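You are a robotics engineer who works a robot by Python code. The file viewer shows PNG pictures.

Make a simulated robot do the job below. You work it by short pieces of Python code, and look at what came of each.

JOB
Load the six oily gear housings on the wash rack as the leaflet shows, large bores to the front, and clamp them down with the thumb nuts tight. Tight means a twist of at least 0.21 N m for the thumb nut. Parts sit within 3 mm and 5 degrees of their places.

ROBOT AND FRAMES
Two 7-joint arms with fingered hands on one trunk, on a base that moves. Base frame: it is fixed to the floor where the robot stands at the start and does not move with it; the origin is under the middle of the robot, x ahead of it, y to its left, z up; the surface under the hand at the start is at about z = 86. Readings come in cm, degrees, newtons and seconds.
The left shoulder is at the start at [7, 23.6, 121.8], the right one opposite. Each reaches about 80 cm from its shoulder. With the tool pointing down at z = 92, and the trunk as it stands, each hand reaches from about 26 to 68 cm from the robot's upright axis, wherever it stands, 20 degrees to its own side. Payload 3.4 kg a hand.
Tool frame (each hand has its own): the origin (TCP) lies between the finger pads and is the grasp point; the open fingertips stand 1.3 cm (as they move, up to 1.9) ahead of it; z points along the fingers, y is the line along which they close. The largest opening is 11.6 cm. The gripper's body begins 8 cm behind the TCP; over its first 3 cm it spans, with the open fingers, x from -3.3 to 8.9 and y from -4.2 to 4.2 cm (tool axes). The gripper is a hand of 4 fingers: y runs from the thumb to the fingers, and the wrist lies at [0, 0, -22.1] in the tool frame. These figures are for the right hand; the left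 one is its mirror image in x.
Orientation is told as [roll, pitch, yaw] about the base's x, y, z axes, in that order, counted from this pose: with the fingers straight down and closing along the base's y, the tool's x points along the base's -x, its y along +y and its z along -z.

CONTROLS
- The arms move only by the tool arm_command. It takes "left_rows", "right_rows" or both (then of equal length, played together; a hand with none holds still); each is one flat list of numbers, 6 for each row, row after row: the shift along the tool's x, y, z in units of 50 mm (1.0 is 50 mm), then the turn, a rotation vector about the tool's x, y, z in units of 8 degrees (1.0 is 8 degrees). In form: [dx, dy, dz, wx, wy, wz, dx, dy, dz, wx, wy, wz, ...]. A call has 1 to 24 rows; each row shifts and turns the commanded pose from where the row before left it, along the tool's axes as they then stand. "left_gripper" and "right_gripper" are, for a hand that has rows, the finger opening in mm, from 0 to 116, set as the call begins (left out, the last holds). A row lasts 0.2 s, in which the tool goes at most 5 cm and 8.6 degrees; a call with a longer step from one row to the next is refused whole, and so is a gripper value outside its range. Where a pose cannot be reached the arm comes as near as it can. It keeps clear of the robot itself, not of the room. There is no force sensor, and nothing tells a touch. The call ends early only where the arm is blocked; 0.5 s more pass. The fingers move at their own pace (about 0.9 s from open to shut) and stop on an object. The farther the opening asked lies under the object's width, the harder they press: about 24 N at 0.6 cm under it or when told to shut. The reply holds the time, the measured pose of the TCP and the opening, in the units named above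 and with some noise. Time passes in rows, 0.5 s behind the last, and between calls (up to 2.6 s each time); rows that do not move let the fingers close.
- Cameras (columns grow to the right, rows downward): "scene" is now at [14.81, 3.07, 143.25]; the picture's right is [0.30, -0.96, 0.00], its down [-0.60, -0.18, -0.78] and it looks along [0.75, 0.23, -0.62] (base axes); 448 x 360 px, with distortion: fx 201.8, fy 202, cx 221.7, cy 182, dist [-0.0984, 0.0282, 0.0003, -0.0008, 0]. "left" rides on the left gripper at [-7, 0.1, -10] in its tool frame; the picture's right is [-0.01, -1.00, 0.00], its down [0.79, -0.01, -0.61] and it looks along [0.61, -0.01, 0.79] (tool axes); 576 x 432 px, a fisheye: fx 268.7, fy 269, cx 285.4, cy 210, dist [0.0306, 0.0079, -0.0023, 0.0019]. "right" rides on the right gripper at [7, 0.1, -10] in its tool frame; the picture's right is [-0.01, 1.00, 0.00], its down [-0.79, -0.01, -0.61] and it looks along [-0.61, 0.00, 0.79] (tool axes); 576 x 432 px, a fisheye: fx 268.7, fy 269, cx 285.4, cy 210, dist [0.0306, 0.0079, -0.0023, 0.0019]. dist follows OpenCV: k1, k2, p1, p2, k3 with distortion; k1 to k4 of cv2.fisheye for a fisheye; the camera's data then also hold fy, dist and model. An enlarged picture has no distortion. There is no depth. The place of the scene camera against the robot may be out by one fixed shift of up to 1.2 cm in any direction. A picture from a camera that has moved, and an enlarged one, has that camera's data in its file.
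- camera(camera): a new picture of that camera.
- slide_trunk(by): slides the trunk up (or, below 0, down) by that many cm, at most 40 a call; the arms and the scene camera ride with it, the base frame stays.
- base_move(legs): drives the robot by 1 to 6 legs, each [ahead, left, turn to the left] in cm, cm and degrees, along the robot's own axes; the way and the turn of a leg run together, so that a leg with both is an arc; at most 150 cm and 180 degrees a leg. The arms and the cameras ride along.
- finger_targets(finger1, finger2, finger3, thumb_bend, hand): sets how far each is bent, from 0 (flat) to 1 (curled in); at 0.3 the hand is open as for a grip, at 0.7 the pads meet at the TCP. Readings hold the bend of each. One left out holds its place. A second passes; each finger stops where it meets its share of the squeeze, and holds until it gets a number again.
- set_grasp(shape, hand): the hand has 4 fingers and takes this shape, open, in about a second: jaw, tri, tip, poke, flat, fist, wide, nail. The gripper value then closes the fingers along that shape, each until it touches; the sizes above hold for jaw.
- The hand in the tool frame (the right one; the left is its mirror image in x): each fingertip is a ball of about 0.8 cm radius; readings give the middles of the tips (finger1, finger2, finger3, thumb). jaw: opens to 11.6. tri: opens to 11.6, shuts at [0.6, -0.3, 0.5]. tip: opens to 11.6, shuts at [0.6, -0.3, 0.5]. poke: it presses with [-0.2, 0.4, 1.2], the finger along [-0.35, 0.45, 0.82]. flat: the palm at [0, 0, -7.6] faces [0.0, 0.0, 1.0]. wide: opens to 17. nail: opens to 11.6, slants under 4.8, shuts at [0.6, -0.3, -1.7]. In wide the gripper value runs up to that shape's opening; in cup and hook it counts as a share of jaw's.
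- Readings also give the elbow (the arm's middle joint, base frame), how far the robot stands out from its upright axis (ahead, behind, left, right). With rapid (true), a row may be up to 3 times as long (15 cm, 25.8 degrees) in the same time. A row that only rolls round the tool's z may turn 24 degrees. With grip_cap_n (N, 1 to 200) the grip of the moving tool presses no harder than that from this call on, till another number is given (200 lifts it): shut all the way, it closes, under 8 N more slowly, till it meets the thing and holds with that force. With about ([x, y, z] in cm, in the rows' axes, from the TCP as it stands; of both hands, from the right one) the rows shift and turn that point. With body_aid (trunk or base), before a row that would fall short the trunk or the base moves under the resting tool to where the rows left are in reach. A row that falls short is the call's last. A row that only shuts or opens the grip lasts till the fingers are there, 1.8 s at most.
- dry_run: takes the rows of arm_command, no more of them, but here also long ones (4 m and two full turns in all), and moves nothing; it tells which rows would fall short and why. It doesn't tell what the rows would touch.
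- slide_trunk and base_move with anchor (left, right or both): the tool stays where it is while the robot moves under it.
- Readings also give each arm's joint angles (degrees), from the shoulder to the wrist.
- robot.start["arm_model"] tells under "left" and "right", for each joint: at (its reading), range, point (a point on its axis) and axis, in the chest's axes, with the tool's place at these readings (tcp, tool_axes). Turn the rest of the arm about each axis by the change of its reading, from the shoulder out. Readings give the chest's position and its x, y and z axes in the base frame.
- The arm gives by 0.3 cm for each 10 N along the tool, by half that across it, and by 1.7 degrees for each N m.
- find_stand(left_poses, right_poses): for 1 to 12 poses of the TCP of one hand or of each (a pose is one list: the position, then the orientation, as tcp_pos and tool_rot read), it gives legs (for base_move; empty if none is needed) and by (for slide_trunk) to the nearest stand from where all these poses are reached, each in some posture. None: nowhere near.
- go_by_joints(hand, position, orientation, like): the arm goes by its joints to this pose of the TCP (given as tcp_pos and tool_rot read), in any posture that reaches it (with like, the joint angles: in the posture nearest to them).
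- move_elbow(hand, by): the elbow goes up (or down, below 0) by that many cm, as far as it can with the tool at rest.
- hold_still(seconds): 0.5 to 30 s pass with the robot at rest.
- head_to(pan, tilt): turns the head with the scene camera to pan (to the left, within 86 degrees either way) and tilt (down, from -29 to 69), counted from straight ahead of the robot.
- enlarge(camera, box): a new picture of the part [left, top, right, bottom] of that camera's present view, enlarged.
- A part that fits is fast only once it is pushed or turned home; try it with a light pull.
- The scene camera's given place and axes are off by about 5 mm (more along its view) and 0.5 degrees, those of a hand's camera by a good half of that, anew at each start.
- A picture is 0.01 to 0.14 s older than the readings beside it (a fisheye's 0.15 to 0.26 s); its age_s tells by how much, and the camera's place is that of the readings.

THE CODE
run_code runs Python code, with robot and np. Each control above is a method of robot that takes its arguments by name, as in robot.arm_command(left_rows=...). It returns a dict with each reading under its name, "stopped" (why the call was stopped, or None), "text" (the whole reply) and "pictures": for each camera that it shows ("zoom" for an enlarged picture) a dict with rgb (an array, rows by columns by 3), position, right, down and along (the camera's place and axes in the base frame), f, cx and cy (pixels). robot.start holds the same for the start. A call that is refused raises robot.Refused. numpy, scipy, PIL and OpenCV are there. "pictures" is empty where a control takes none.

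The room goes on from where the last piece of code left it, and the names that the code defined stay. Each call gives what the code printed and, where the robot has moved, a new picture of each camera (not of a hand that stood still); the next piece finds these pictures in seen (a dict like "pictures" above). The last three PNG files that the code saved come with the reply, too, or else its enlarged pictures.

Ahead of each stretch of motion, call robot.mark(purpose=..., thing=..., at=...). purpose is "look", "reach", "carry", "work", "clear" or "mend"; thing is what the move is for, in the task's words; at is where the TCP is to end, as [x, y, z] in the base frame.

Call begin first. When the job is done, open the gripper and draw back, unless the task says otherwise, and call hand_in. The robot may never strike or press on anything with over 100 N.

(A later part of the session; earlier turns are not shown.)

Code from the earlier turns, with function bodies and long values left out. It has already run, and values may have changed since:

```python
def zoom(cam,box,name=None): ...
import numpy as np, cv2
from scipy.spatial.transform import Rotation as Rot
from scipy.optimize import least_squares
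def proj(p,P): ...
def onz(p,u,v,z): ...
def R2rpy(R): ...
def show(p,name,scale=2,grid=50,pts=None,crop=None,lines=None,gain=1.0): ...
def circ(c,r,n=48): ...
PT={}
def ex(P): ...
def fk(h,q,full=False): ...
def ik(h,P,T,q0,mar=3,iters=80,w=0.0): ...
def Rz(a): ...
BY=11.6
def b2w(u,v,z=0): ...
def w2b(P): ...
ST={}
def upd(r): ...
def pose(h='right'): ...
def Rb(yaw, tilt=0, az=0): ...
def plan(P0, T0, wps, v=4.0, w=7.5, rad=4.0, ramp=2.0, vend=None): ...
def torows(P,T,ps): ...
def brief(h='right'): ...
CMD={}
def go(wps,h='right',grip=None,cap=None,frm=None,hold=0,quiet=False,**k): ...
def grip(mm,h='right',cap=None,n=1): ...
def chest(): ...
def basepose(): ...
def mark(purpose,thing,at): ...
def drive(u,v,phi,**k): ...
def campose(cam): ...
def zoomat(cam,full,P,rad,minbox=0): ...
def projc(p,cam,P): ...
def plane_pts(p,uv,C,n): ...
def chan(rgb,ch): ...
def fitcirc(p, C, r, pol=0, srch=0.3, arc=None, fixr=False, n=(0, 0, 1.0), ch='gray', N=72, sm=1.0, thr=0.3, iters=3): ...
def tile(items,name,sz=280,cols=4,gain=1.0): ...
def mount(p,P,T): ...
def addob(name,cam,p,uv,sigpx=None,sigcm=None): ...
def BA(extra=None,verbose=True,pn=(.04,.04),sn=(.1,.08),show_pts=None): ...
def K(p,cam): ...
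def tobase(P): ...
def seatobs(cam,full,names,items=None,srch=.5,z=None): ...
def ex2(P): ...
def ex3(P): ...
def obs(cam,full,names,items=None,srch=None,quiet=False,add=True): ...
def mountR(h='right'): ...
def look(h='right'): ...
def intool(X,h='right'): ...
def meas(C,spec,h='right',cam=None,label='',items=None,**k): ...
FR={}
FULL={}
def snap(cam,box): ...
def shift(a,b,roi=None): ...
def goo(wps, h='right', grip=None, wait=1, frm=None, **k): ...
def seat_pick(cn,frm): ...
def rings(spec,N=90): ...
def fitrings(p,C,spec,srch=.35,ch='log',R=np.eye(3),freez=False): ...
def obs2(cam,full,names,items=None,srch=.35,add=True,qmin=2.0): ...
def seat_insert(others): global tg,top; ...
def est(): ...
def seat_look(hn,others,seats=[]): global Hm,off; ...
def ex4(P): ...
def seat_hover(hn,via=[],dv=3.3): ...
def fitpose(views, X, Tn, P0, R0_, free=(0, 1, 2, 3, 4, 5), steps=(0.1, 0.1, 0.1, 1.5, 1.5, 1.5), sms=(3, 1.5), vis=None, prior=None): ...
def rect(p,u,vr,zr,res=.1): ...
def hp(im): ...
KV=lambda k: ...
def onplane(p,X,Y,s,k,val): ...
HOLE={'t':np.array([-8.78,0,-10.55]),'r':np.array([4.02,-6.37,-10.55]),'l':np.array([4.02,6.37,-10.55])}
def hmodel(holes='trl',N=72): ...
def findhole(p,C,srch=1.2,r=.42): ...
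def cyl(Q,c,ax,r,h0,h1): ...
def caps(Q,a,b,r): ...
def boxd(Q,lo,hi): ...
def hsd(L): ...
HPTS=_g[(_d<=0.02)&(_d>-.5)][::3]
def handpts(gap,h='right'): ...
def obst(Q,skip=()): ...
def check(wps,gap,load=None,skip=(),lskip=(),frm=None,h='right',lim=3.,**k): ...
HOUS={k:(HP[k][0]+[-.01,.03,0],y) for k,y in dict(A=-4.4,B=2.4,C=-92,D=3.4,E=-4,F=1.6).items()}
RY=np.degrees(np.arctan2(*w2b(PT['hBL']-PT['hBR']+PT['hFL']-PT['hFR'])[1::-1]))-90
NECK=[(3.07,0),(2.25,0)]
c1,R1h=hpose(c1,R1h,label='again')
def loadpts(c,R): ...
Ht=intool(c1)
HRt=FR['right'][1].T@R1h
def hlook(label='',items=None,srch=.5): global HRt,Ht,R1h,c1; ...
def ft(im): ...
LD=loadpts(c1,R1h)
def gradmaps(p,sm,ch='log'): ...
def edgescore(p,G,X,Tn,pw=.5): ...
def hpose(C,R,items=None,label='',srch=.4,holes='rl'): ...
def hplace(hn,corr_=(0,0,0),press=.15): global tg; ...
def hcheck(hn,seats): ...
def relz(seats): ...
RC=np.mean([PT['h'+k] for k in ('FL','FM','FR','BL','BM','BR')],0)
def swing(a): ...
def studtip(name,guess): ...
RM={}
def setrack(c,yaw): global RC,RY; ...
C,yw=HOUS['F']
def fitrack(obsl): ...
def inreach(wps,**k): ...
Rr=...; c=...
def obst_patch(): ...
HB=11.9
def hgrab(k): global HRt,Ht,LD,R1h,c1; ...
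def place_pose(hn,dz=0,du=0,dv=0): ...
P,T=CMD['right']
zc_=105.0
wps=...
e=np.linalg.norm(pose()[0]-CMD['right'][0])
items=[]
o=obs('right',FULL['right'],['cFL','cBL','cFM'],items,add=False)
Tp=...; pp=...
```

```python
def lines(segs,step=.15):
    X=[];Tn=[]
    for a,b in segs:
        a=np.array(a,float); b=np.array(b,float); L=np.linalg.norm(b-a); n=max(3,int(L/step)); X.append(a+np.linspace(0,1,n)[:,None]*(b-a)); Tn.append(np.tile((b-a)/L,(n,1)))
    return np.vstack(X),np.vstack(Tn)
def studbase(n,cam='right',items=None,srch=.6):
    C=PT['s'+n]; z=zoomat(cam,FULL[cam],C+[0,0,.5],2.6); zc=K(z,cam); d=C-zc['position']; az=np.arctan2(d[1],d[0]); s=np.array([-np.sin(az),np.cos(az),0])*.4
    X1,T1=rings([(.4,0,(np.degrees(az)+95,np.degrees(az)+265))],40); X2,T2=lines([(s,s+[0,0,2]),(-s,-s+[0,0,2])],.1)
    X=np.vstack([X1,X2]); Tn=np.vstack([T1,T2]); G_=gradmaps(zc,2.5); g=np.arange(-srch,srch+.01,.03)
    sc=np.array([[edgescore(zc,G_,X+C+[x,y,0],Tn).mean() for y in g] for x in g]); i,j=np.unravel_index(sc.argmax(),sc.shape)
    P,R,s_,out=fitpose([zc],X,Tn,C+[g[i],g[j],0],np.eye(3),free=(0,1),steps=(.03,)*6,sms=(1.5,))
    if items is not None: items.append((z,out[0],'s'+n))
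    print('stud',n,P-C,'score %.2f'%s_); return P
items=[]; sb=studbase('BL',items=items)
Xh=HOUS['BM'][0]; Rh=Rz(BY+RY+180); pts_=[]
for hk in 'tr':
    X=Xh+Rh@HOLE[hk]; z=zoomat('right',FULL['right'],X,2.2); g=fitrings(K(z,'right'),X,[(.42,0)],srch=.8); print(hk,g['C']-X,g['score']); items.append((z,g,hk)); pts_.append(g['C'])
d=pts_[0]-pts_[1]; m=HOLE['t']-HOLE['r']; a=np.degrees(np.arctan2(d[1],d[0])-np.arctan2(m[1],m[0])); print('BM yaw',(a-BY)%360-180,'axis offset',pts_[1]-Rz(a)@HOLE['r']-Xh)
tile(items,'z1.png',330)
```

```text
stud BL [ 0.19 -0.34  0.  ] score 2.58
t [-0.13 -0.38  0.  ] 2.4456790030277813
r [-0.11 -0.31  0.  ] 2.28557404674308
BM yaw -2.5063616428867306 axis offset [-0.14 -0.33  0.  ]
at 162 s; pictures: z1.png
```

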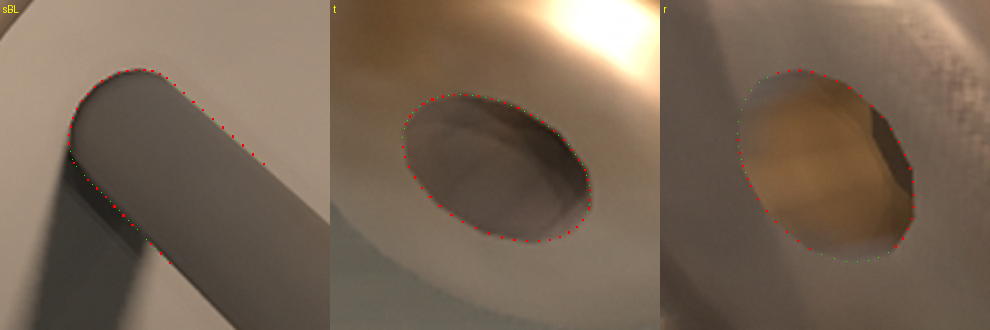

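```python
seat_here=PT['hBL']+[.1,-.34,0]
fitrack([('sBL',sb,.07),('hBM',PT['hBM']+[-.14,-.35,0],.12),('cBL',o['cBL'][1]['C']-[.1,-.05,0],.15),('cFM',o['cFM'][1]['C']-[.1,-.05,0],.12),('cFL',b2w(83.2,4.3,92),.3)])
ok=hplace('hBL',seat_here-PT['hBL'],press=.45)
def hcheck2(hn):
    items=[]; hlook('placed',items); print('top vs plan',c1-(PT[hn]+[0,0,12.78]),'chest',ST['chest axes'][2]); return items
items=hcheck2('hBL'); studbase('BL',items=items); tile(items,'z1.png',260)
```

```text
rack [ 92.12 -14.8   89.41] -2.65 change [-0.03 -0.29 -0.45] res [ 0.2  0.1  1.  -0.1 -0.7  0.  -0.9  0.   0.2 -0.5]
4 rows; err [-0.04  0.03  0.07]
t=163.3 right tcp [100.12  23.87 102.71] bench [102.87   3.25 102.71] rot [ 0.9  2.4 -0.7] gap 4.47 q [ -48   64   74   51 -116   98  115] elbow [ 75.  -7. 123.] chest z 129.96
4 rows; err [-0.01 -0.    0.48]
t=164.8 right tcp [100.15  23.84 101.07] bench [102.9    3.22 101.07] rot [ 0.8  2.2 -0.7] gap 4.47 q [ -46   64   70   49 -115   95  114] elbow [ 75.  -7. 123.] chest z 129.94
placed top in tool [ 0.25  0.04 -1.13] foot in tool [-0.2  -0.11 10.41] turn in tool [ 0.73 -2.25  1.94] world yaw -182.7 tilt [0.09 0.16] cost 0.1 scores [2.4 3.4 3.4]
top vs plan [ 0.    0.07 -0.06] chest [0.0014, 0.0018, 1.0]
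stud BL [ 0.03 -0.07  0.  ] score 2.42
at 165 s; pictures: scene, right, z1.png
```

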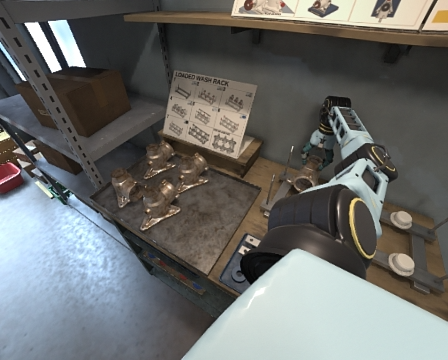

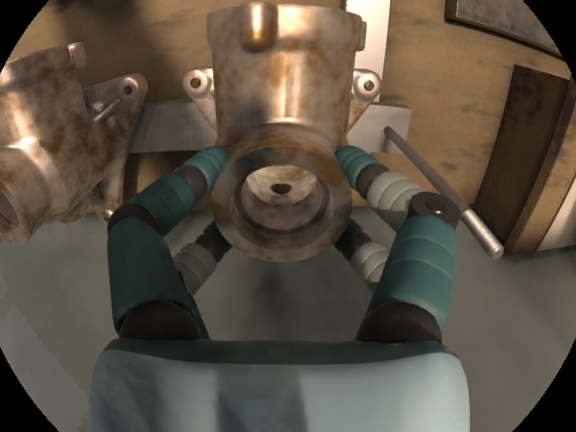

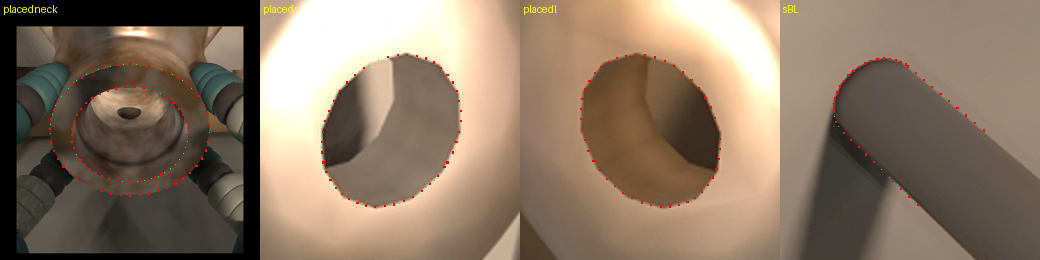

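```python
TIP=[(.29,0),(.39,-.11)]
def tipz(n,cam='right',items=None,base=None):
    b=PT['s'+n] if base is None else base; G0=np.r_[b[:2],105.1]; z=zoomat(cam,FULL[cam],G0,1.3); zc=K(z,cam)
    f=fitrings(zc,G0,[(.29,0),(.29,0),(.39,-.11,(95,265))],srch=.6); o=zc['position']; d=f['C']-o; t=((b-o)[:2]@d[:2])/(d[:2]@d[:2]); X=o+d*t
    if items is not None: items.append((z,f,'t'+n))
    print('tip',n,X-b,'z',X[2],f['score']); return X
items=[]; sb=studbase('BL'); tipz('BL',items=items,base=sb); tile(items,'z2.png',500)
HOUS['BL']=(PT['hBL']+[0,0,12.78],180+RY)
C,yw=HOUS['B']; P,T=CMD['right']
wps=[(P+[0,0,7],None,3),(b2w(90,9,109.5),Rb(45)),(b2w(72,32,106),Rb(140)),(C+[0,0,4],Rb(180+yw))]
check(wps,7.2,rad=5)
if inreach(wps+[(C+[0,0,-1.2],Rb(180+yw))],rad=5):
    mark('reach','gear housing',C+[0,0,-1.2])
    print(len(plan(P,T,wps,rad=5,w=8.4)))
```

```text
stud BL [ 0.03 -0.07  0.  ] score 2.42
tip BL [-0.    0.   15.57] z 105.07407088774802 2.0914833591477477
clearance: {'hand-studFL': (2.4, [87.0, 13.0, 109.0]), 'hand-studBL': (2.4, [103.0, 3.0, 101.0]), 'hand-B': (2.9, [62.0, 49.0, 102.0]), 'hand-BL': (0.6, [103.0, 3.0, 101.0])}
dry 30 rows: right hand would fall short: row 23, 24 (row 23: joint 1, 2 at its end (1 is at the shoulder); short by 1.8 cm and 2.0 degrees; another posture of the arm reaches the last pose; with body_aid the robot looks for a place from which the rows are in reach)
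at 165 s; pictures: scene, z2.png
```

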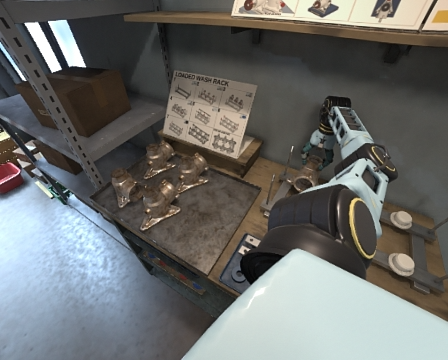

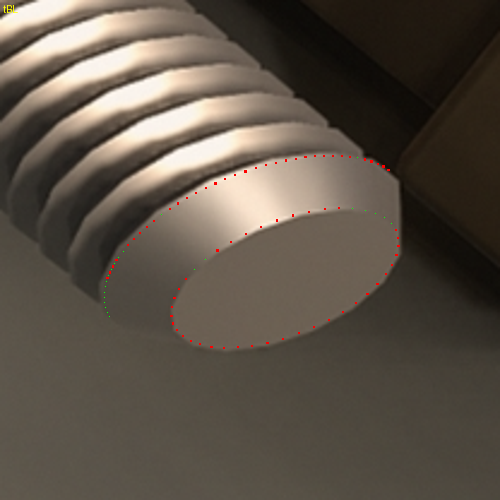

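```python
RM.update({k:np.r_[v[:2],15.62] for k,v in RM.items() if k[0]=='t'}); setrack(RC,RY)
def tochest(P,T): c,A=chest(); return A.T@(P-c),A.T@T
def fkw(q,h='right'):
    c,A=chest(); P,T,pts,_=fk(h,q,True); return A@P+c,A@T,pts@A.T+c
def ikw(P,T,q0,h='right'): return ik(h,*tochest(P,T),q0)
via=(b2w(79,27,110),Rb(135)); tgt=(C+[0,0,5],Rb(180+yw))
qa,e=ikw(*via,[-48,86,45,95,-95,95,35]); print(qa.round(),e)
for q0 in ([85,50,-100,60,-90,85,10],[60,50,-80,60,-90,85,10],[100,50,-110,60,-90,85,10]):
    qb,e=ikw(*tgt,q0); print(qb.round(),e,'elbow',w2b(fkw(qb)[2][3]))
    for s in np.linspace(0,1,7):
        P_,T_,pts=fkw(qa+(qb-qa)*s); print('   ',w2b(P_).round(0),np.degrees(np.arccos(-T_[2,2])).round(0),w2b(pts[3]).round(0))
```

```text
[-41.  76.  53. 104. -98. 104.  46.] 0.0004196902088753148
[ 88.  47. -96.  68. -88.  83.  16.] 0.001370317743561505 elbow [ 68.36  19.94 128.95]
code80:12: RuntimeWarning: invalid value encountered in arccos
  P_,T_,pts=fkw(qa+(qb-qa)*s); print('   ',w2b(P_).round(0),np.degrees(np.arccos(-T_[2,2])).round(0),w2b(pts[3]).round(0))
    [ 79.  27. 110.] nan [ 76.  -3. 125.]
    [ 76.  29. 105.] 10.0 [ 76.  -1. 122.]
    [ 71.  32. 100.] 19.0 [ 75.   2. 119.]
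    [65. 37. 98.] 23.0 [ 73.   7. 118.]
    [60. 41. 98.] 22.0 [ 72.  12. 119.]
    [58. 45. 99.] 14.0 [ 70.  17. 123.]
    [ 61.  49. 103.] nan [ 68.  20. 129.]
[ 77.  47. -77.  68. -99.  90.  16.] 0.015638499128389383 elbow [ 68.24  19.65 125.82]
    [ 79.  27. 110.] nan [ 76.  -3. 125.]
    [ 77.  28. 105.] 8.0 [ 76.  -1. 122.]
    [ 74.  32. 101.] 15.0 [ 75.   2. 119.]
    [69. 36. 99.] 19.0 [ 73.   6. 118.]
    [64. 40. 98.] 18.0 [ 72.  11. 118.]
    [61. 45. 99.] 12.0 [ 70.  16. 121.]
    [ 61.  49. 103.] nan [ 68.  20. 126.]
[  94.   47. -106.   68.  -83.   79.   16.] 0.001977037586388272 elbow [ 68.15  20.14 130.57]
    [ 79.  27. 110.] nan [ 76.  -3. 125.]
    [ 75.  29. 104.] 12.0 [ 76.  -1. 122.]
    [ 69.  33. 100.] 21.0 [ 75.   3. 119.]
    [63. 37. 98.] 26.0 [ 73.   8. 118.]
    [57. 41. 97.] 24.0 [ 71.  13. 120.]
    [57. 45. 99.] 15.0 [ 70.  18. 124.]
    [ 61.  49. 103.] nan [ 68.  20. 131.]
at 165 s; pictures: none, as the robot has not moved
```

```python
P,T=CMD['right']
wps=[(P+[0,0,7],None,3),(b2w(90,9,109.8),Rb(50)),(b2w(72,29,109.5),Rb(135))]
check(wps,7.2,rad=5)
if inreach(wps,rad=5):
    mark('reach','gear housing',C+[0,0,-1.2])
    goo(wps,grip=72,rad=5,w=8.4)
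    qa=np.array(ST['right_joint angles']); tgt=(C+[0,0,7],Rb(180+yw))
    qb,e=ikw(*tgt,[85,50,-95,65,-90,85,16]); print(qb.round(),e)
    for s in np.linspace(0,1,9):
        P_,T_,pts=fkw(qa+(qb-qa)*s); S=handpts(7.2); d={k:(v-S[:,3]).min() for k,v in obst(S[:,:3]@T_.T+P_).items()}; k=min(d,key=d.get); print('   ',w2b(P_).round(0),w2b(pts[3]).round(0),k,round(d[k],1))
```

```text
clearance: {'hand-studBL': (2.4, [103.0, 3.0, 101.0]), 'hand-BL': (0.6, [103.0, 3.0, 101.0])}
dry 23 rows: every row is in reach
22 rows; err [-0.07 -0.07  0.25]
t=171.4 right tcp [ 64.63  42.82 109.75] bench [ 71.92  28.95 109.75] rot [  0.   -0.3 134.9] gap 7.11 q [-50  81  57 113 -92  98  59] elbow [ 76.  -1. 128.] chest z 130.04
[ 88.  48. -93.  69. -90.  86.  17.] 0.011347332102549871
    [ 72.  29. 110.] [ 77.  -1. 128.] shelf 13.9
    [ 73.  29. 107.] [ 76.  -1. 125.] studFL 13.3
    [ 71.  30. 104.] [ 76.  -0. 122.] studFL 12.2
    [ 68.  33. 101.] [ 75.   2. 120.] B 9.4
    [64. 36. 99.] [ 74.   6. 119.] B 5.6
    [61. 39. 99.] [ 73.  10. 119.] B 1.4
    [59. 42. 99.] [ 71.  14. 121.] B -0.8
    [ 59.  46. 101.] [ 70.  18. 125.] B 1.2
    [ 61.  49. 105.] [ 68.  20. 129.] B 5.9
at 171 s; pictures: scene, right
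```

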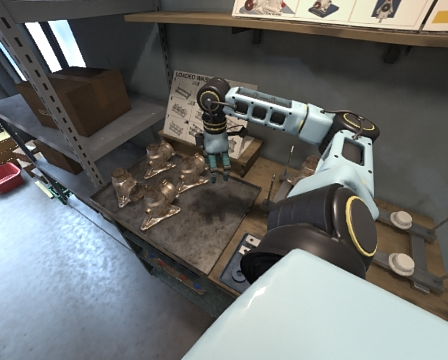

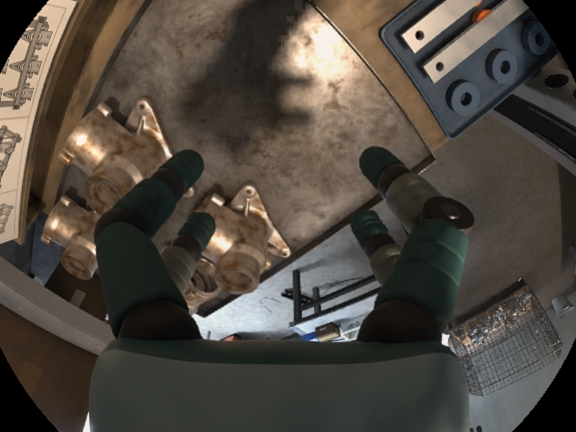

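```python
tgt=(b2w(67,38,108),Rb(158))
qb,e=ikw(*tgt,[85,70,-85,95,-90,90,40]); print(qb.round(),e); m=99
for s in np.linspace(0,1,9):
    P_,T_,pts=fkw(qa+(qb-qa)*s); S=handpts(7.2); d={k:(v-S[:,3]).min() for k,v in obst(S[:,:3]@T_.T+P_).items()}; k=min(d,key=d.get); m=min(m,d[k]); print('   ',w2b(P_).round(0),w2b(pts[3]).round(0),k,round(d[k],1))
if m>4:
    r=upd(robot.go_by_joints(hand='right',position=[float(x) for x in tgt[0]],orientation=[float(x) for x in R2rpy(tgt[1])],like=[float(x) for x in qb])); brief(); CMD['right']=tgt
    wps=[(C+[0,0,4],Rb(180+yw))]; check(wps,7.2)
    if inreach(wps+[(C+[0,0,-1.2],Rb(180+yw))]):
        go(wps,frm=CMD['right']); fr=look(); items=[]; c,Rr=hpose(C,Rz(BY+yw),items,'B'); tile(items,'z2.png',280)
```

```text
[ 86.  75. -85.  99. -91.  91.  43.] 0.0011655098890532
    [ 72.  29. 110.] [ 77.  -1. 128.] shelf 13.9
    [ 71.  30. 109.] [ 77.  -1. 127.] shelf 14.6
    [ 70.  31. 108.] [ 76.   1. 126.] B 15.5
    [ 68.  32. 107.] [ 76.   2. 125.] B 13.8
    [ 67.  33. 106.] [ 76.   4. 125.] B 11.8
    [ 66.  35. 106.] [ 76.   5. 125.] B 10.3
    [ 66.  36. 107.] [ 76.   7. 126.] B 9.5
    [ 66.  37. 107.] [ 76.   8. 128.] B 9.4
    [ 67.  38. 108.] [ 75.   9. 130.] B 10.1
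t=174.8 right tcp [ 57.97  50.81 108.02] bench [ 67.    38.12 108.02] rot [  0.1  -0.2 158.1] gap 7.11 q [ 81  76 -79 100 -92  92  43] elbow [ 75.   8. 129.] chest z 130.14
clearance: {}
dry 7 rows: every row is in reach
6 rows; err [ 0.05 -0.07 -0.05]
t=176.6 right tcp [ 50.2   60.61 101.95] bench [ 61.36  49.28 101.95] rot [   0.1    0.1 -177.5] gap 7.11 q [ 80  49 -84  70 -96  86  16] elbow [ 68.  20. 126.] chest z 129.78
B top in tool [-0.2   0.11  3.94] foot in tool [-0.22  0.06 15.49] turn in tool [ 0.26 -0.06 -0.25] world yaw 2.8 tilt [ 0.01 -0.2 ] cost 0.7 scores [2.8 3.8 3.9]
at 177 s; pictures: scene, right, z2.png
```

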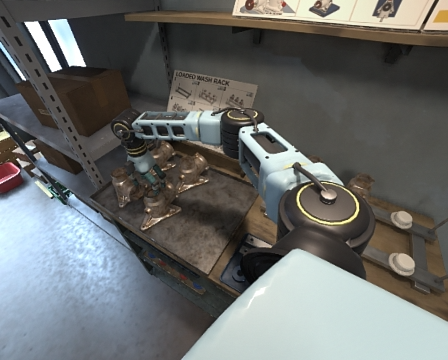

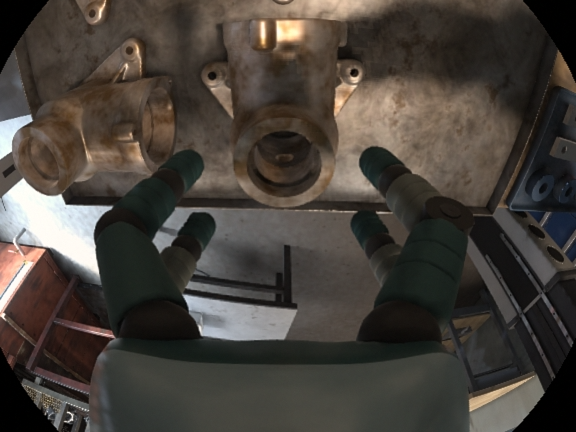

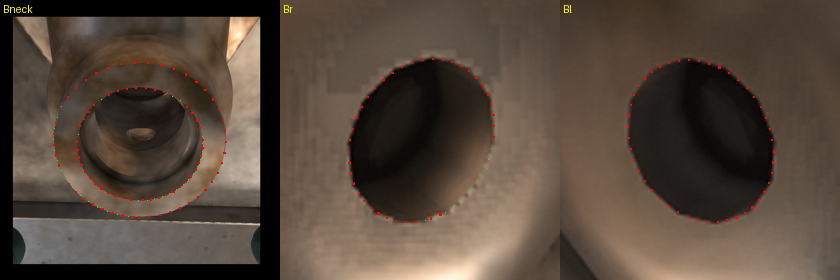

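```python
AIMX=-.1
def hgrab(k):
    global Ht,HRt,c1,R1h,LD
    yw2=np.degrees(np.arctan2(Rr[1,0],Rr[0,0]))-BY; Tg=Rb(180+yw2)
    o=K(FULL['right'],'right')['position']; cc=o+(c-o)*(98.0-o[2])/(c[2]-o[2]); cc=(cc+c)/2
    tg=cc+[0,0,-1.3]-Tg@[AIMX,.04,0]
    mark('reach','gear housing',tg)
    go([(tg,Tg)],frm=(FR['right'][0],CMD['right'][1]),v=2.5)
    look(); c0,R0h=hpose(cc,Rz(BY+yw2),label='before grip'); e=intool(c0)
    if abs(e[0]-AIMX)>.28: go([(CMD['right'][0]+Tg@[e[0]-AIMX,0,0],None)],frm=CMD['right'],ramp=0)
    grip(0,cap=200)
    look(); c1,R1h=hpose(c0,R0h,label='gripped'); Ht=intool(c1); HRt=FR['right'][1].T@R1h; LD=loadpts(c1,R1h); HOUS.pop(k)
hgrab('B')
P,T=CMD['right']; zc_=105.2
wps=[(np.r_[P[:2],zc_-1],None,2.5),(b2w(63,39,zc_),Rb(165)),(b2w(70,26,zc_),Rb(85))]
check(wps,4.4,LD,rad=4); ok=inreach(wps,rad=4)
```

```text
5 rows; err [-0.18  0.01 -0.02]
t=178.1 right tcp [50.03 60.65 96.68] bench [61.2  49.35 96.68] rot [   0.3    0.1 -177. ] gap 7.11 q [ 75  46 -86  66 -97  80  15] elbow [ 68.  20. 124.] chest z 129.78
before grip top in tool [-0.01  0.17 -1.27] foot in tool [-0.02  0.1  10.28] turn in tool [ 0.35 -0.06  0.23] world yaw 2.7 tilt [ 0.01 -0.19] cost 0.1 scores [3.2 3.5 3.7]
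gap 4.44 bend [0.54, 0.54, 0.56, 0.55] tips [[1.91, 3.13, 0.4], [-1.86, 3.17, 0.53], [-1.92, -2.92, 0.38], [1.91, -2.89, 0.42]]
gripped top in tool [-0.01  0.18 -1.31] foot in tool [-0.02  0.11 10.24] turn in tool [ 0.34 -0.03  0.29] world yaw 2.7 tilt [ 0.02 -0.18] cost 0.1 scores [3.1 3.4 3.7]
clearance: {'load-C': (2.4, [61.0, 49.0, 100.0]), 'load-E': (1.5, [61.0, 49.0, 97.0]), 'load-rim': (0.9, [61.0, 49.0, 97.0])}
dry 18 rows: every row is in reach
at 180 s; pictures: scene, right, 526_zoom.png, 527_zoom.png, 528_zoom.png
```

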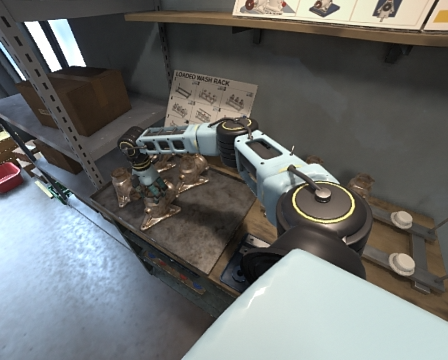

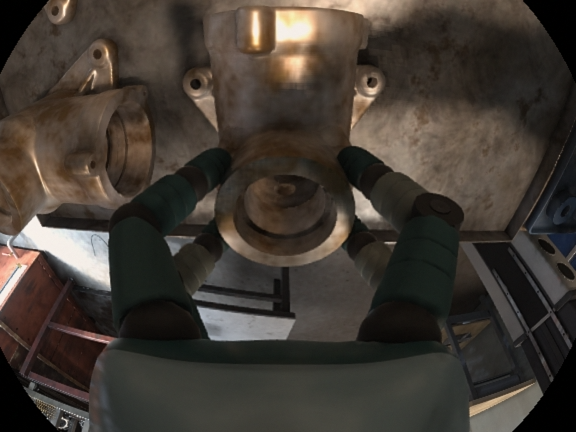

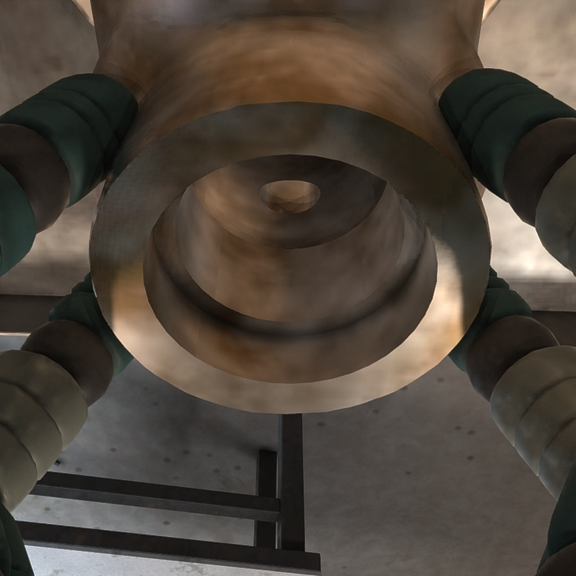

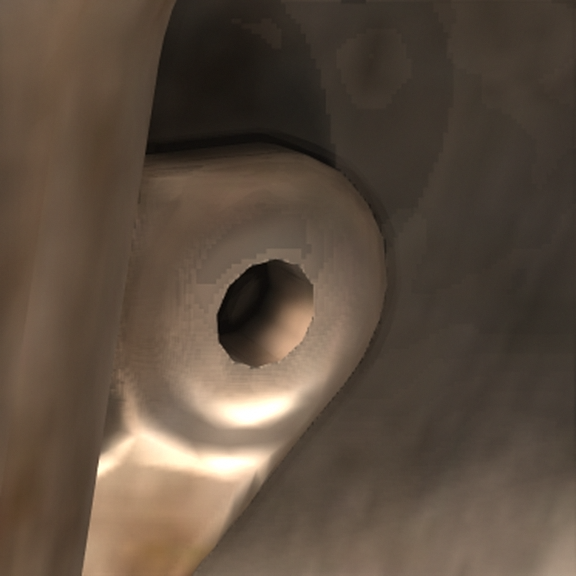

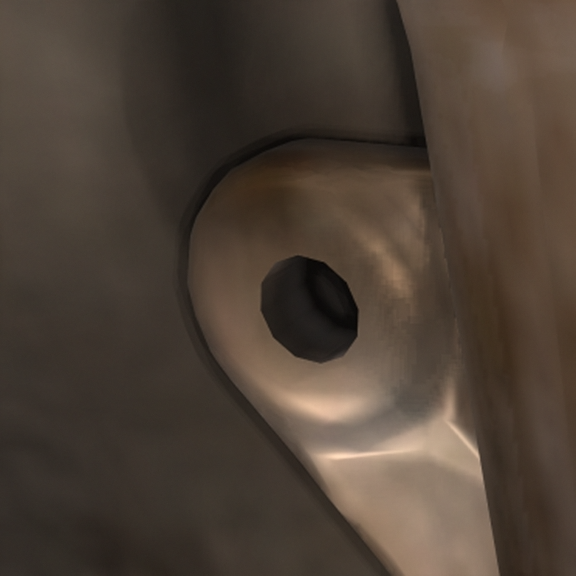

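```python
mark('carry','gear housing',place_pose('hBR')[0])
go(wps,frm=CMD['right'],rad=4); hlook('lifted')
def drive_v(v,u=24.9,phi=88):
    r=drive(u,v,phi); 
    if r.get('cut short'): print('cut short')
    look(); P,T=pose(); CMD['right']=((P+FR['right'][0])/2,Rot.from_matrix([T,FR['right'][1]]).mean().as_matrix()); brief()
if Ht[2]<-.8 and abs(Ht[0])<.7:
    drive_v(-48); items=[]; hlook('after drive')
    o=obs('right',FULL['right'],['cFM','cFR','cFL','cBR'],items,add=False)
    fsn=campose('scene'); FULL['scene']=fsn
    o2=obs('scene',fsn,['cFM','cFR','cFL','cBR'],items,add=False); tile(items,'z1.png',260)
    pp,Tp=place_pose('hBR',3.6)
    wps=[(b2w(73,-29,zc_),Rb(30)),(b2w(82,-30.8,zc_),Tp),(pp+b2w(-6,.9,.3),Tp),(pp,Tp,3)]
    check(wps,4.4,LD,rad=5); ok=inreach(wps+[place_pose('hBR',-.3)],rad=5)
```

```text
18 rows; err [ 0.06 -0.01  0.09]
t=184.0 right tcp [ 63.4   39.53 105.29] bench [ 70.05  25.97 105.29] rot [ 0.2 -0.1 85. ] gap 4.47 q [ 77 103 -82 122 -90  84 112] elbow [ 76.  -4. 131.] chest z 129.6
lifted top in tool [ 0.08  0.18 -1.27] foot in tool [-0.22  0.04 10.28] turn in tool [ 0.68 -1.49  0.66] world yaw -95.7 tilt [-0.31 -1.6 ] cost 0.3 scores [2.3 3.5 2.4]
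leg [-42.3  -0.9   0.2] base [ 24.72 -47.93  87.84] odo [34.02, -42.36, 99.5] [ 24.81 -48.34   0.  ]
t=187.6 right tcp [ 71.18  -2.14 105.26] bench [ 69.3  -16.41 105.26] rot [ 0.3  0.2 85.1] gap 4.45 q [ 76 103 -82 122 -90  84 112] elbow [ 76. -46. 131.] chest z 129.63
after drive top in tool [ 0.06  0.17 -1.23] foot in tool [-0.29  0.07 10.31] turn in tool [ 0.46 -1.72  0.51] world yaw -95.5 tilt [ 0.12 -1.67] cost 0.1 scores [2.8 2.8 2.8]
right cFM ok  [ 0.01 -0.03  0.  ] 2.261 0.004 0.68
cFR out of view
right cFL REJ [0.13 0.   0.  ] 2.333 0.008 0.43
cBR out of view
scene cFM REJ [0.03 0.01 0.  ] 2.216 0.012 0.5
scene cFR REJ [0.03 0.11 0.  ] 2.221 0.01 0.47
scene cFL ok  [0.01 0.04 0.  ] 2.261 0.01 0.74
scene cBR ok  [0.01 0.08 0.  ] 2.24 0.009 0.65
clearance: {'load-seatFR': (1.9, [81.0, -31.0, 105.0]), 'load-seatBR': (1.2, [101.0, -34.0, 105.0])}
dry 20 rows: every row is in reach
at 188 s; pictures: scene, right, left, z1.png
```

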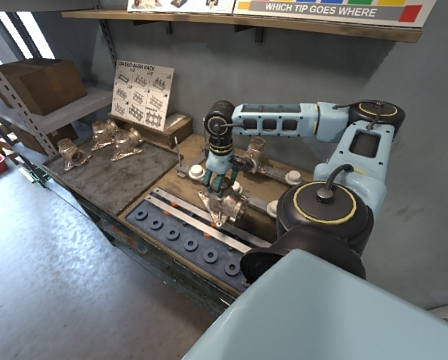

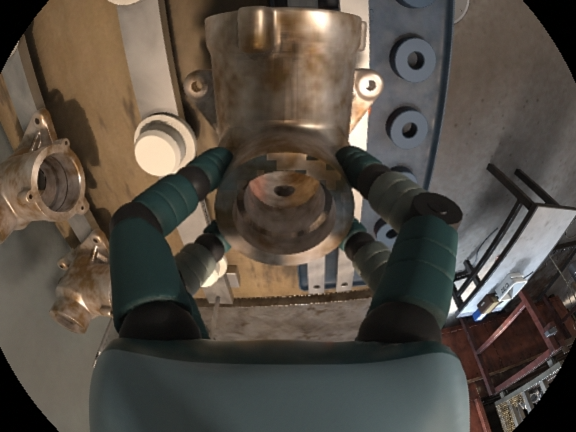

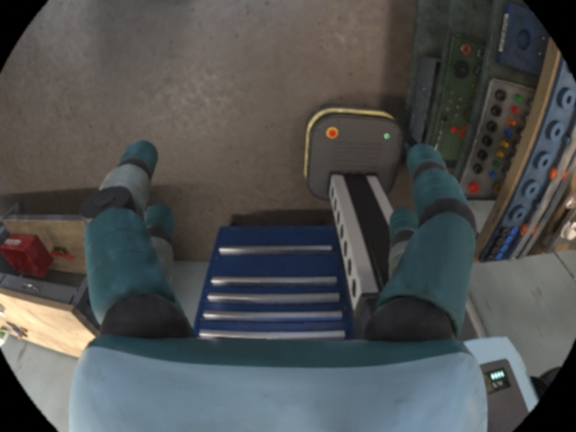

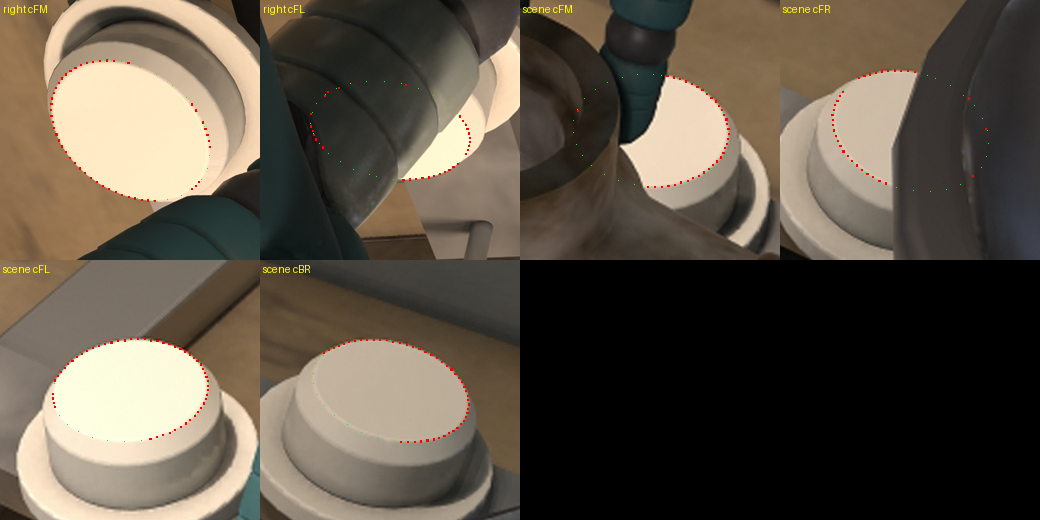

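```python
mark('carry','gear housing',place_pose('hBR')[0])
go(wps,frm=CMD['right'],rad=5,w=8.2)
items=[]; hlook('hover',items); sb=studbase('BR',items=items)
def neighbour(k,holes,items):
    Xh=HOUS[k][0]; Rh=Rz(BY+RY+180); ds=[]
    for hk in holes:
        X=Xh+Rh@HOLE[hk]; z=zoomat('right',FULL['right'],X,2.2); g=fitrings(K(z,'right'),X,[(.42,0)],srch=.6); print(k,hk,g['C']-X,round(g['score'],1)); items.append((z,g,k+hk)); ds.append(g['C']-X)
    return np.mean(ds,0)
dn=neighbour('BM','tl',items); tile(items,'z1.png',260,6)
```

```text
18 rows; err [-0.17 -0.06  0.13]
t=192.7 right tcp [105.61 -12.96 104.65] bench [100.85 -33.93 104.65] rot [ 0.2  1.7 -1.9] gap 4.44 q [ 77 109 -91  58 -78  82 127] elbow [ 75. -50. 131.] chest z 129.67
hover top in tool [ 0.06  0.15 -1.21] foot in tool [-0.35  0.07 10.34] turn in tool [ 0.39 -2.04  0.35] world yaw -182.3 tilt [-0.37 -0.04] cost 0.0 scores [2.3 3.9 2.1]
stud BR [-0.07 -0.12  0.  ] score 1.40
BM t [-0.6  -0.17  0.  ] 1.0
BM l [-0.11 -0.09  0.  ] 4.2
at 193 s; pictures: scene, right, z1.png
```

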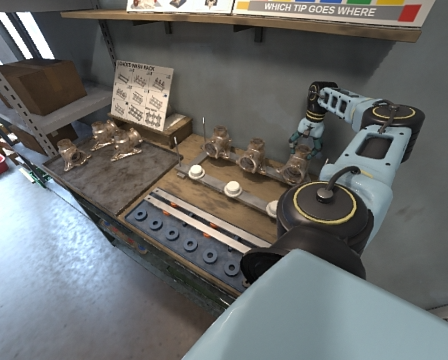

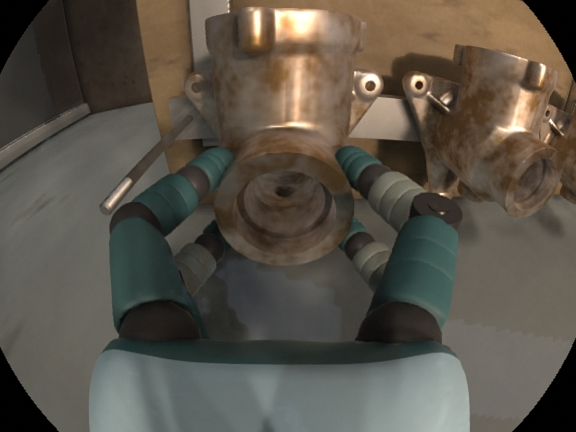

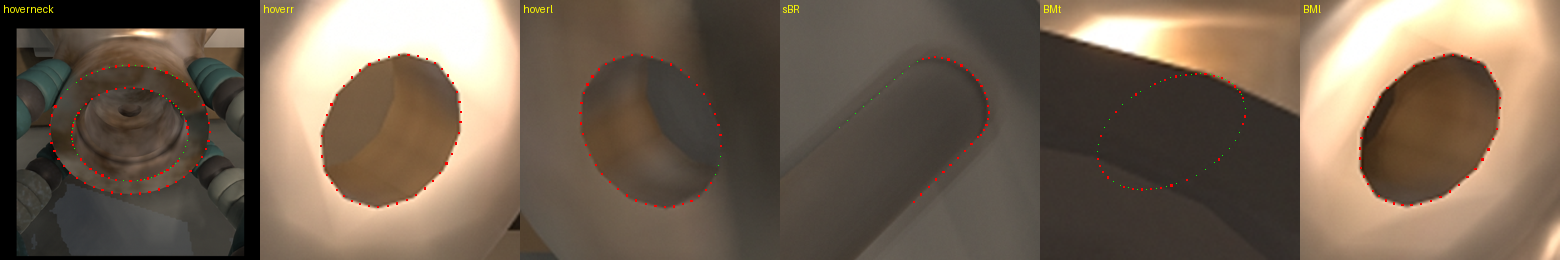

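```python
ok=hplace('hBR',np.array([-.07,-.11,0]),press=.45)
items=hcheck2('hBR'); sb=studbase('BR',items=items); tipz('BR',items=items,base=sb); tile(items,'z1.png',260,5)
```

```text
4 rows; err [0.03 0.14 0.15]
t=194.2 right tcp [105.73 -12.86 102.7 ] bench [100.98 -33.86 102.7 ] rot [ 0.7  1.7 -2.4] gap 4.44 q [ 77 108 -95  56 -75  79 126] elbow [ 75. -49. 131.] chest z 129.67
4 rows; err [0.1  0.25 0.46]
t=195.6 right tcp [105.8  -12.75 100.96] bench [101.08 -33.76 100.96] rot [ 0.6  1.7 -2.4] gap 4.45 q [  80  106 -100   54  -74   77  125] elbow [ 75. -48. 130.] chest z 129.61
placed top in tool [ 0.05  0.16 -1.24] foot in tool [-0.37  0.05 10.3 ] turn in tool [ 0.55 -2.06  0.24] world yaw -182.6 tilt [-0.32 -0.06] cost 0.1 scores [2.3 4.  2.3]
top vs plan [ 0.17  0.09 -0.02] chest [0.0013, 0.0022, 1.0]
stud BR [0.19 0.05 0.  ] score 1.40
tip BR [ 0.03  0.03 15.28] z 104.78328333572584 1.728348215150629
at 196 s; pictures: scene, right, z1.png
```

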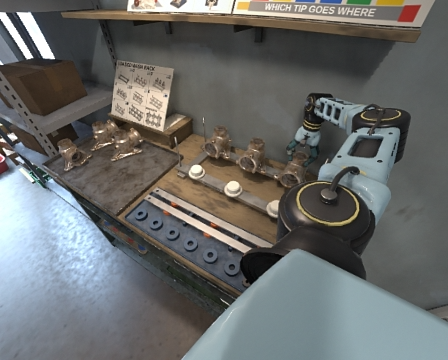

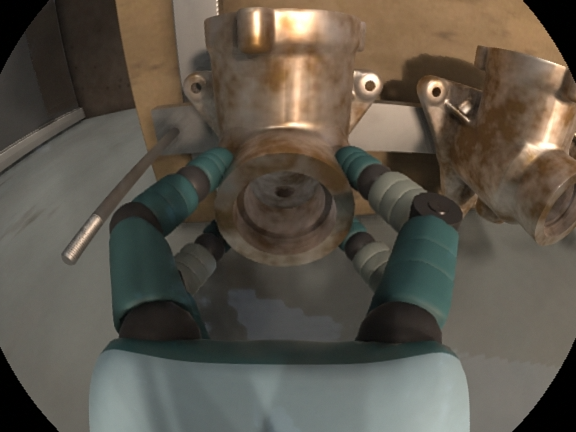

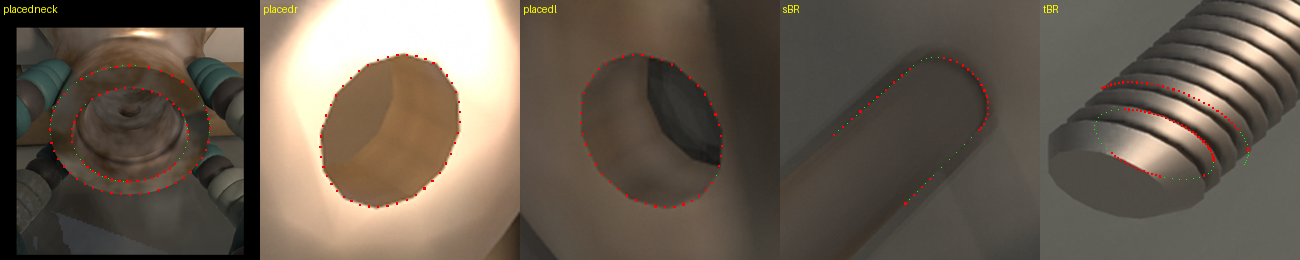

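```python
HOUS['BR']=(PT['hBR']+[0,0,12.78],180+RY)
def predrive(Pw,Tw,st):
    # the pose now that becomes (Pw,Tw) after the drive to stand st
    u0,v0,p0=basepose(); A=Rz(p0-st[2]); return b2w(u0,v0,0)+A@(Pw-b2w(st[0],st[1],0)),A@Tw
def hfetch(k,st,z=109.5,via=[]):
    global c,Rr,C,yw
    C,yw=HOUS[k]; P,T=CMD['right']; end=(np.r_[C[:2],z],Rb(180+yw)); pre=predrive(*end,st)
    wps=[(np.r_[P[:2],z-2.5],None,3)]+via+[pre]
    check(wps,7.2,rad=4); check([end],7.2,frm=pre)
    if not inreach(wps,rad=4): return False
    mark('reach','gear housing',C+[0,0,-1.3])
    goo(wps,grip=72,rad=4,w=8.5)
    if np.linalg.norm(pose()[0]-pre[0])>1: print('short'); return False
    drive_v(st[1],st[0],st[2])
    items=[]; c,Rr=hpose(C,Rz(BY+yw),items,k); tile(items,'z2.png',280); return True
fr=FULL['right']; z=zoom('right',[190,0,380,60]); show(z,'z1.png',1.6); BZ=(K(z,'right'),c1.copy(),R1h.copy())
P,T=CMD['right']; pre=predrive(np.r_[HOUS['E'][0][:2],109.5],Rb(176),(17,11.5,88)); print(w2b(pre[0]))
ok=hfetch('E',(17,11.5,88),via=[((P+pre[0])/2*[1,1,0]+[0,0,109.5],Rb(87))])
```

```text
[ 89.3  -10.51 109.5 ]
clearance: {'hand-studBR': (2.1, [101.0, -34.0, 101.0]), 'hand-BR': (0.3, [101.0, -34.0, 101.0])}
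clearance: {'hand-studFL': (2.9, [86.0, 18.0, 110.0])}
dry 28 rows: every row is in reach
26 rows; err [0.07 0.15 0.01]
t=203.7 right tcp [ 89.66   7.81 109.51] bench [ 89.4  -10.38 109.51] rot [  -0.1    0.1 -184.4] gap 7.12 q [ 76  84 -70  66 -94  95 -17] elbow [ 76. -38. 129.] chest z 129.84
leg [59.2  9.8  0.2] base [17.   11.29 87.92] odo [14.43, 13.85, 99.6] [16.92 10.67  0.  ]
t=208.1 right tcp [ 70.21  64.45 109.57] bench [ 81.74  49.02 109.57] rot [   0.     0.2 -184.3] gap 7.12 q [ 76  84 -70  66 -94  95 -17] elbow [ 68.  21. 130.] chest z 129.81
E top in tool [-0.56 -0.07 11.63] foot in tool [-0.57 -0.06 23.18] turn in tool [-0.05 -0.05 -1.01] world yaw -3.4 tilt [-0.19 -0.07] cost 1.5 scores [2.3 4.8 3.9]
at 208 s; pictures: scene, right, left, z1.png, z2.png
```

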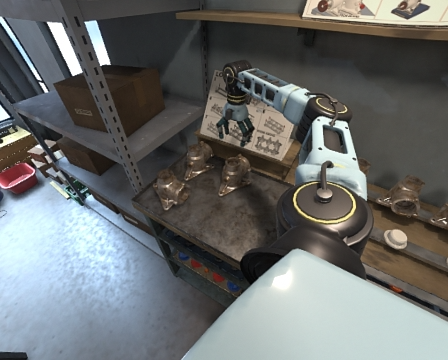

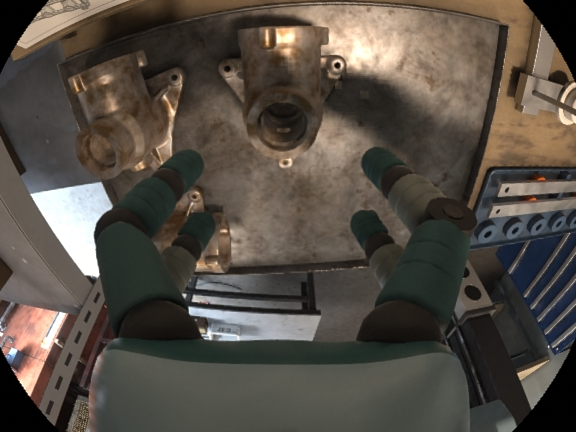

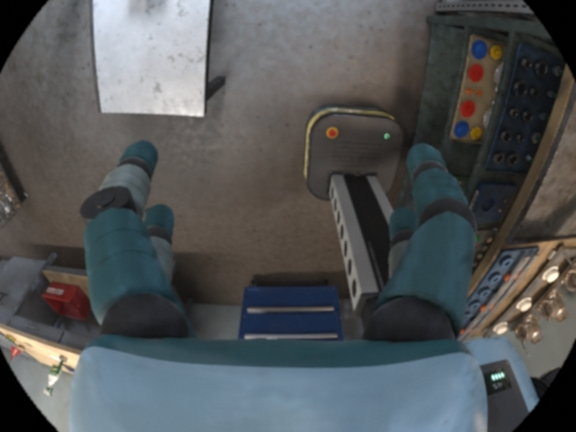

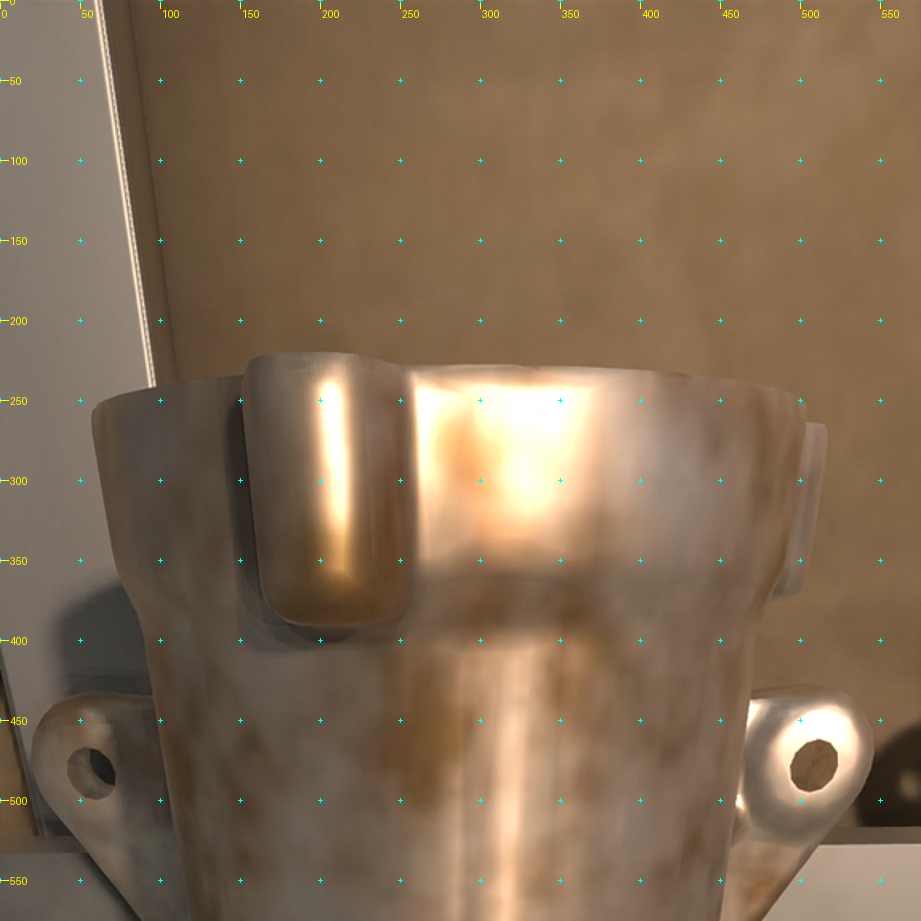

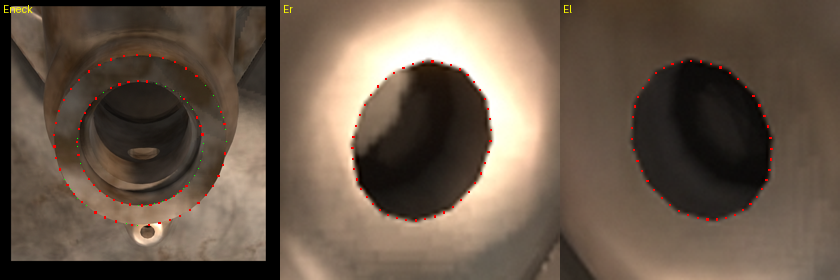

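```python
p_,c_,R_=BZ; q=onz(p_,490/1.6,366/1.6,c_[2]-2.2); print('barrel end',R_.T@(q-c_))
z=zoomat('right',FULL['right'],c+Rr@[-9,0,-10.6],2); g=fitrings(K(z,'right'),c+Rr@HOLE['t'],[(.42,0)],srch=.4); print('tail hole',Rr.T@(g['C']-c)); show(z,'z1.png',1.2); TZ2=K(z,'right')
hgrab('E')
P,T=CMD['right']; zc_=105.2
wps=[(np.r_[P[:2],zc_-1],None,2.5),(b2w(76,41,zc_),Rb(140)),(b2w(70,35,zc_),Rb(60))]
check(wps,4.4,LD,rad=4); ok=inreach(wps,rad=4)
check([(b2w(70,-20,zc_),Rb(60))],4.4,LD,frm=wps[-1])
```

```text
barrel end [ 8.36 -0.35 -2.15]
tail hole [ -8.8   -0.   -10.55]
8 rows; err [-0.16 -0.37  0.09]
t=210.3 right tcp [69.62 64.26 96.78] bench [81.12 48.95 96.78] rot [  -0.1   -0.3 -183.3] gap 7.12 q [ 61  81 -77  61 -86  74 -19] elbow [ 68.  23. 127.] chest z 129.88
before grip top in tool [-0.07  0.03 -1.25] foot in tool [ 0.02  0.02 10.3 ] turn in tool [ 0.03  0.44 -0.01] world yaw -3.4 tilt [-0.06 -0.18] cost 0.1 scores [2.8 4.2 3.5]
gap 4.48 bend [0.54, 0.55, 0.55, 0.54] tips [[1.84, 3.12, 0.59], [-1.93, 2.99, 0.53], [-1.91, -2.84, 0.38], [1.91, -3.09, 0.31]]
gripped top in tool [-0.01  0.08 -1.32] foot in tool [ 0.06  0.09 10.23] turn in tool [-0.04  0.36  0.01] world yaw -3.3 tilt [ 0.01 -0.08] cost 0.1 scores [2.8 4.3 3.4]
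clearance: {'load-rim': (2.0, [81.0, 49.0, 97.0])}
dry 21 rows: every row is in reach
clearance: {}
at 212 s; pictures: scene, right, z1.png
```

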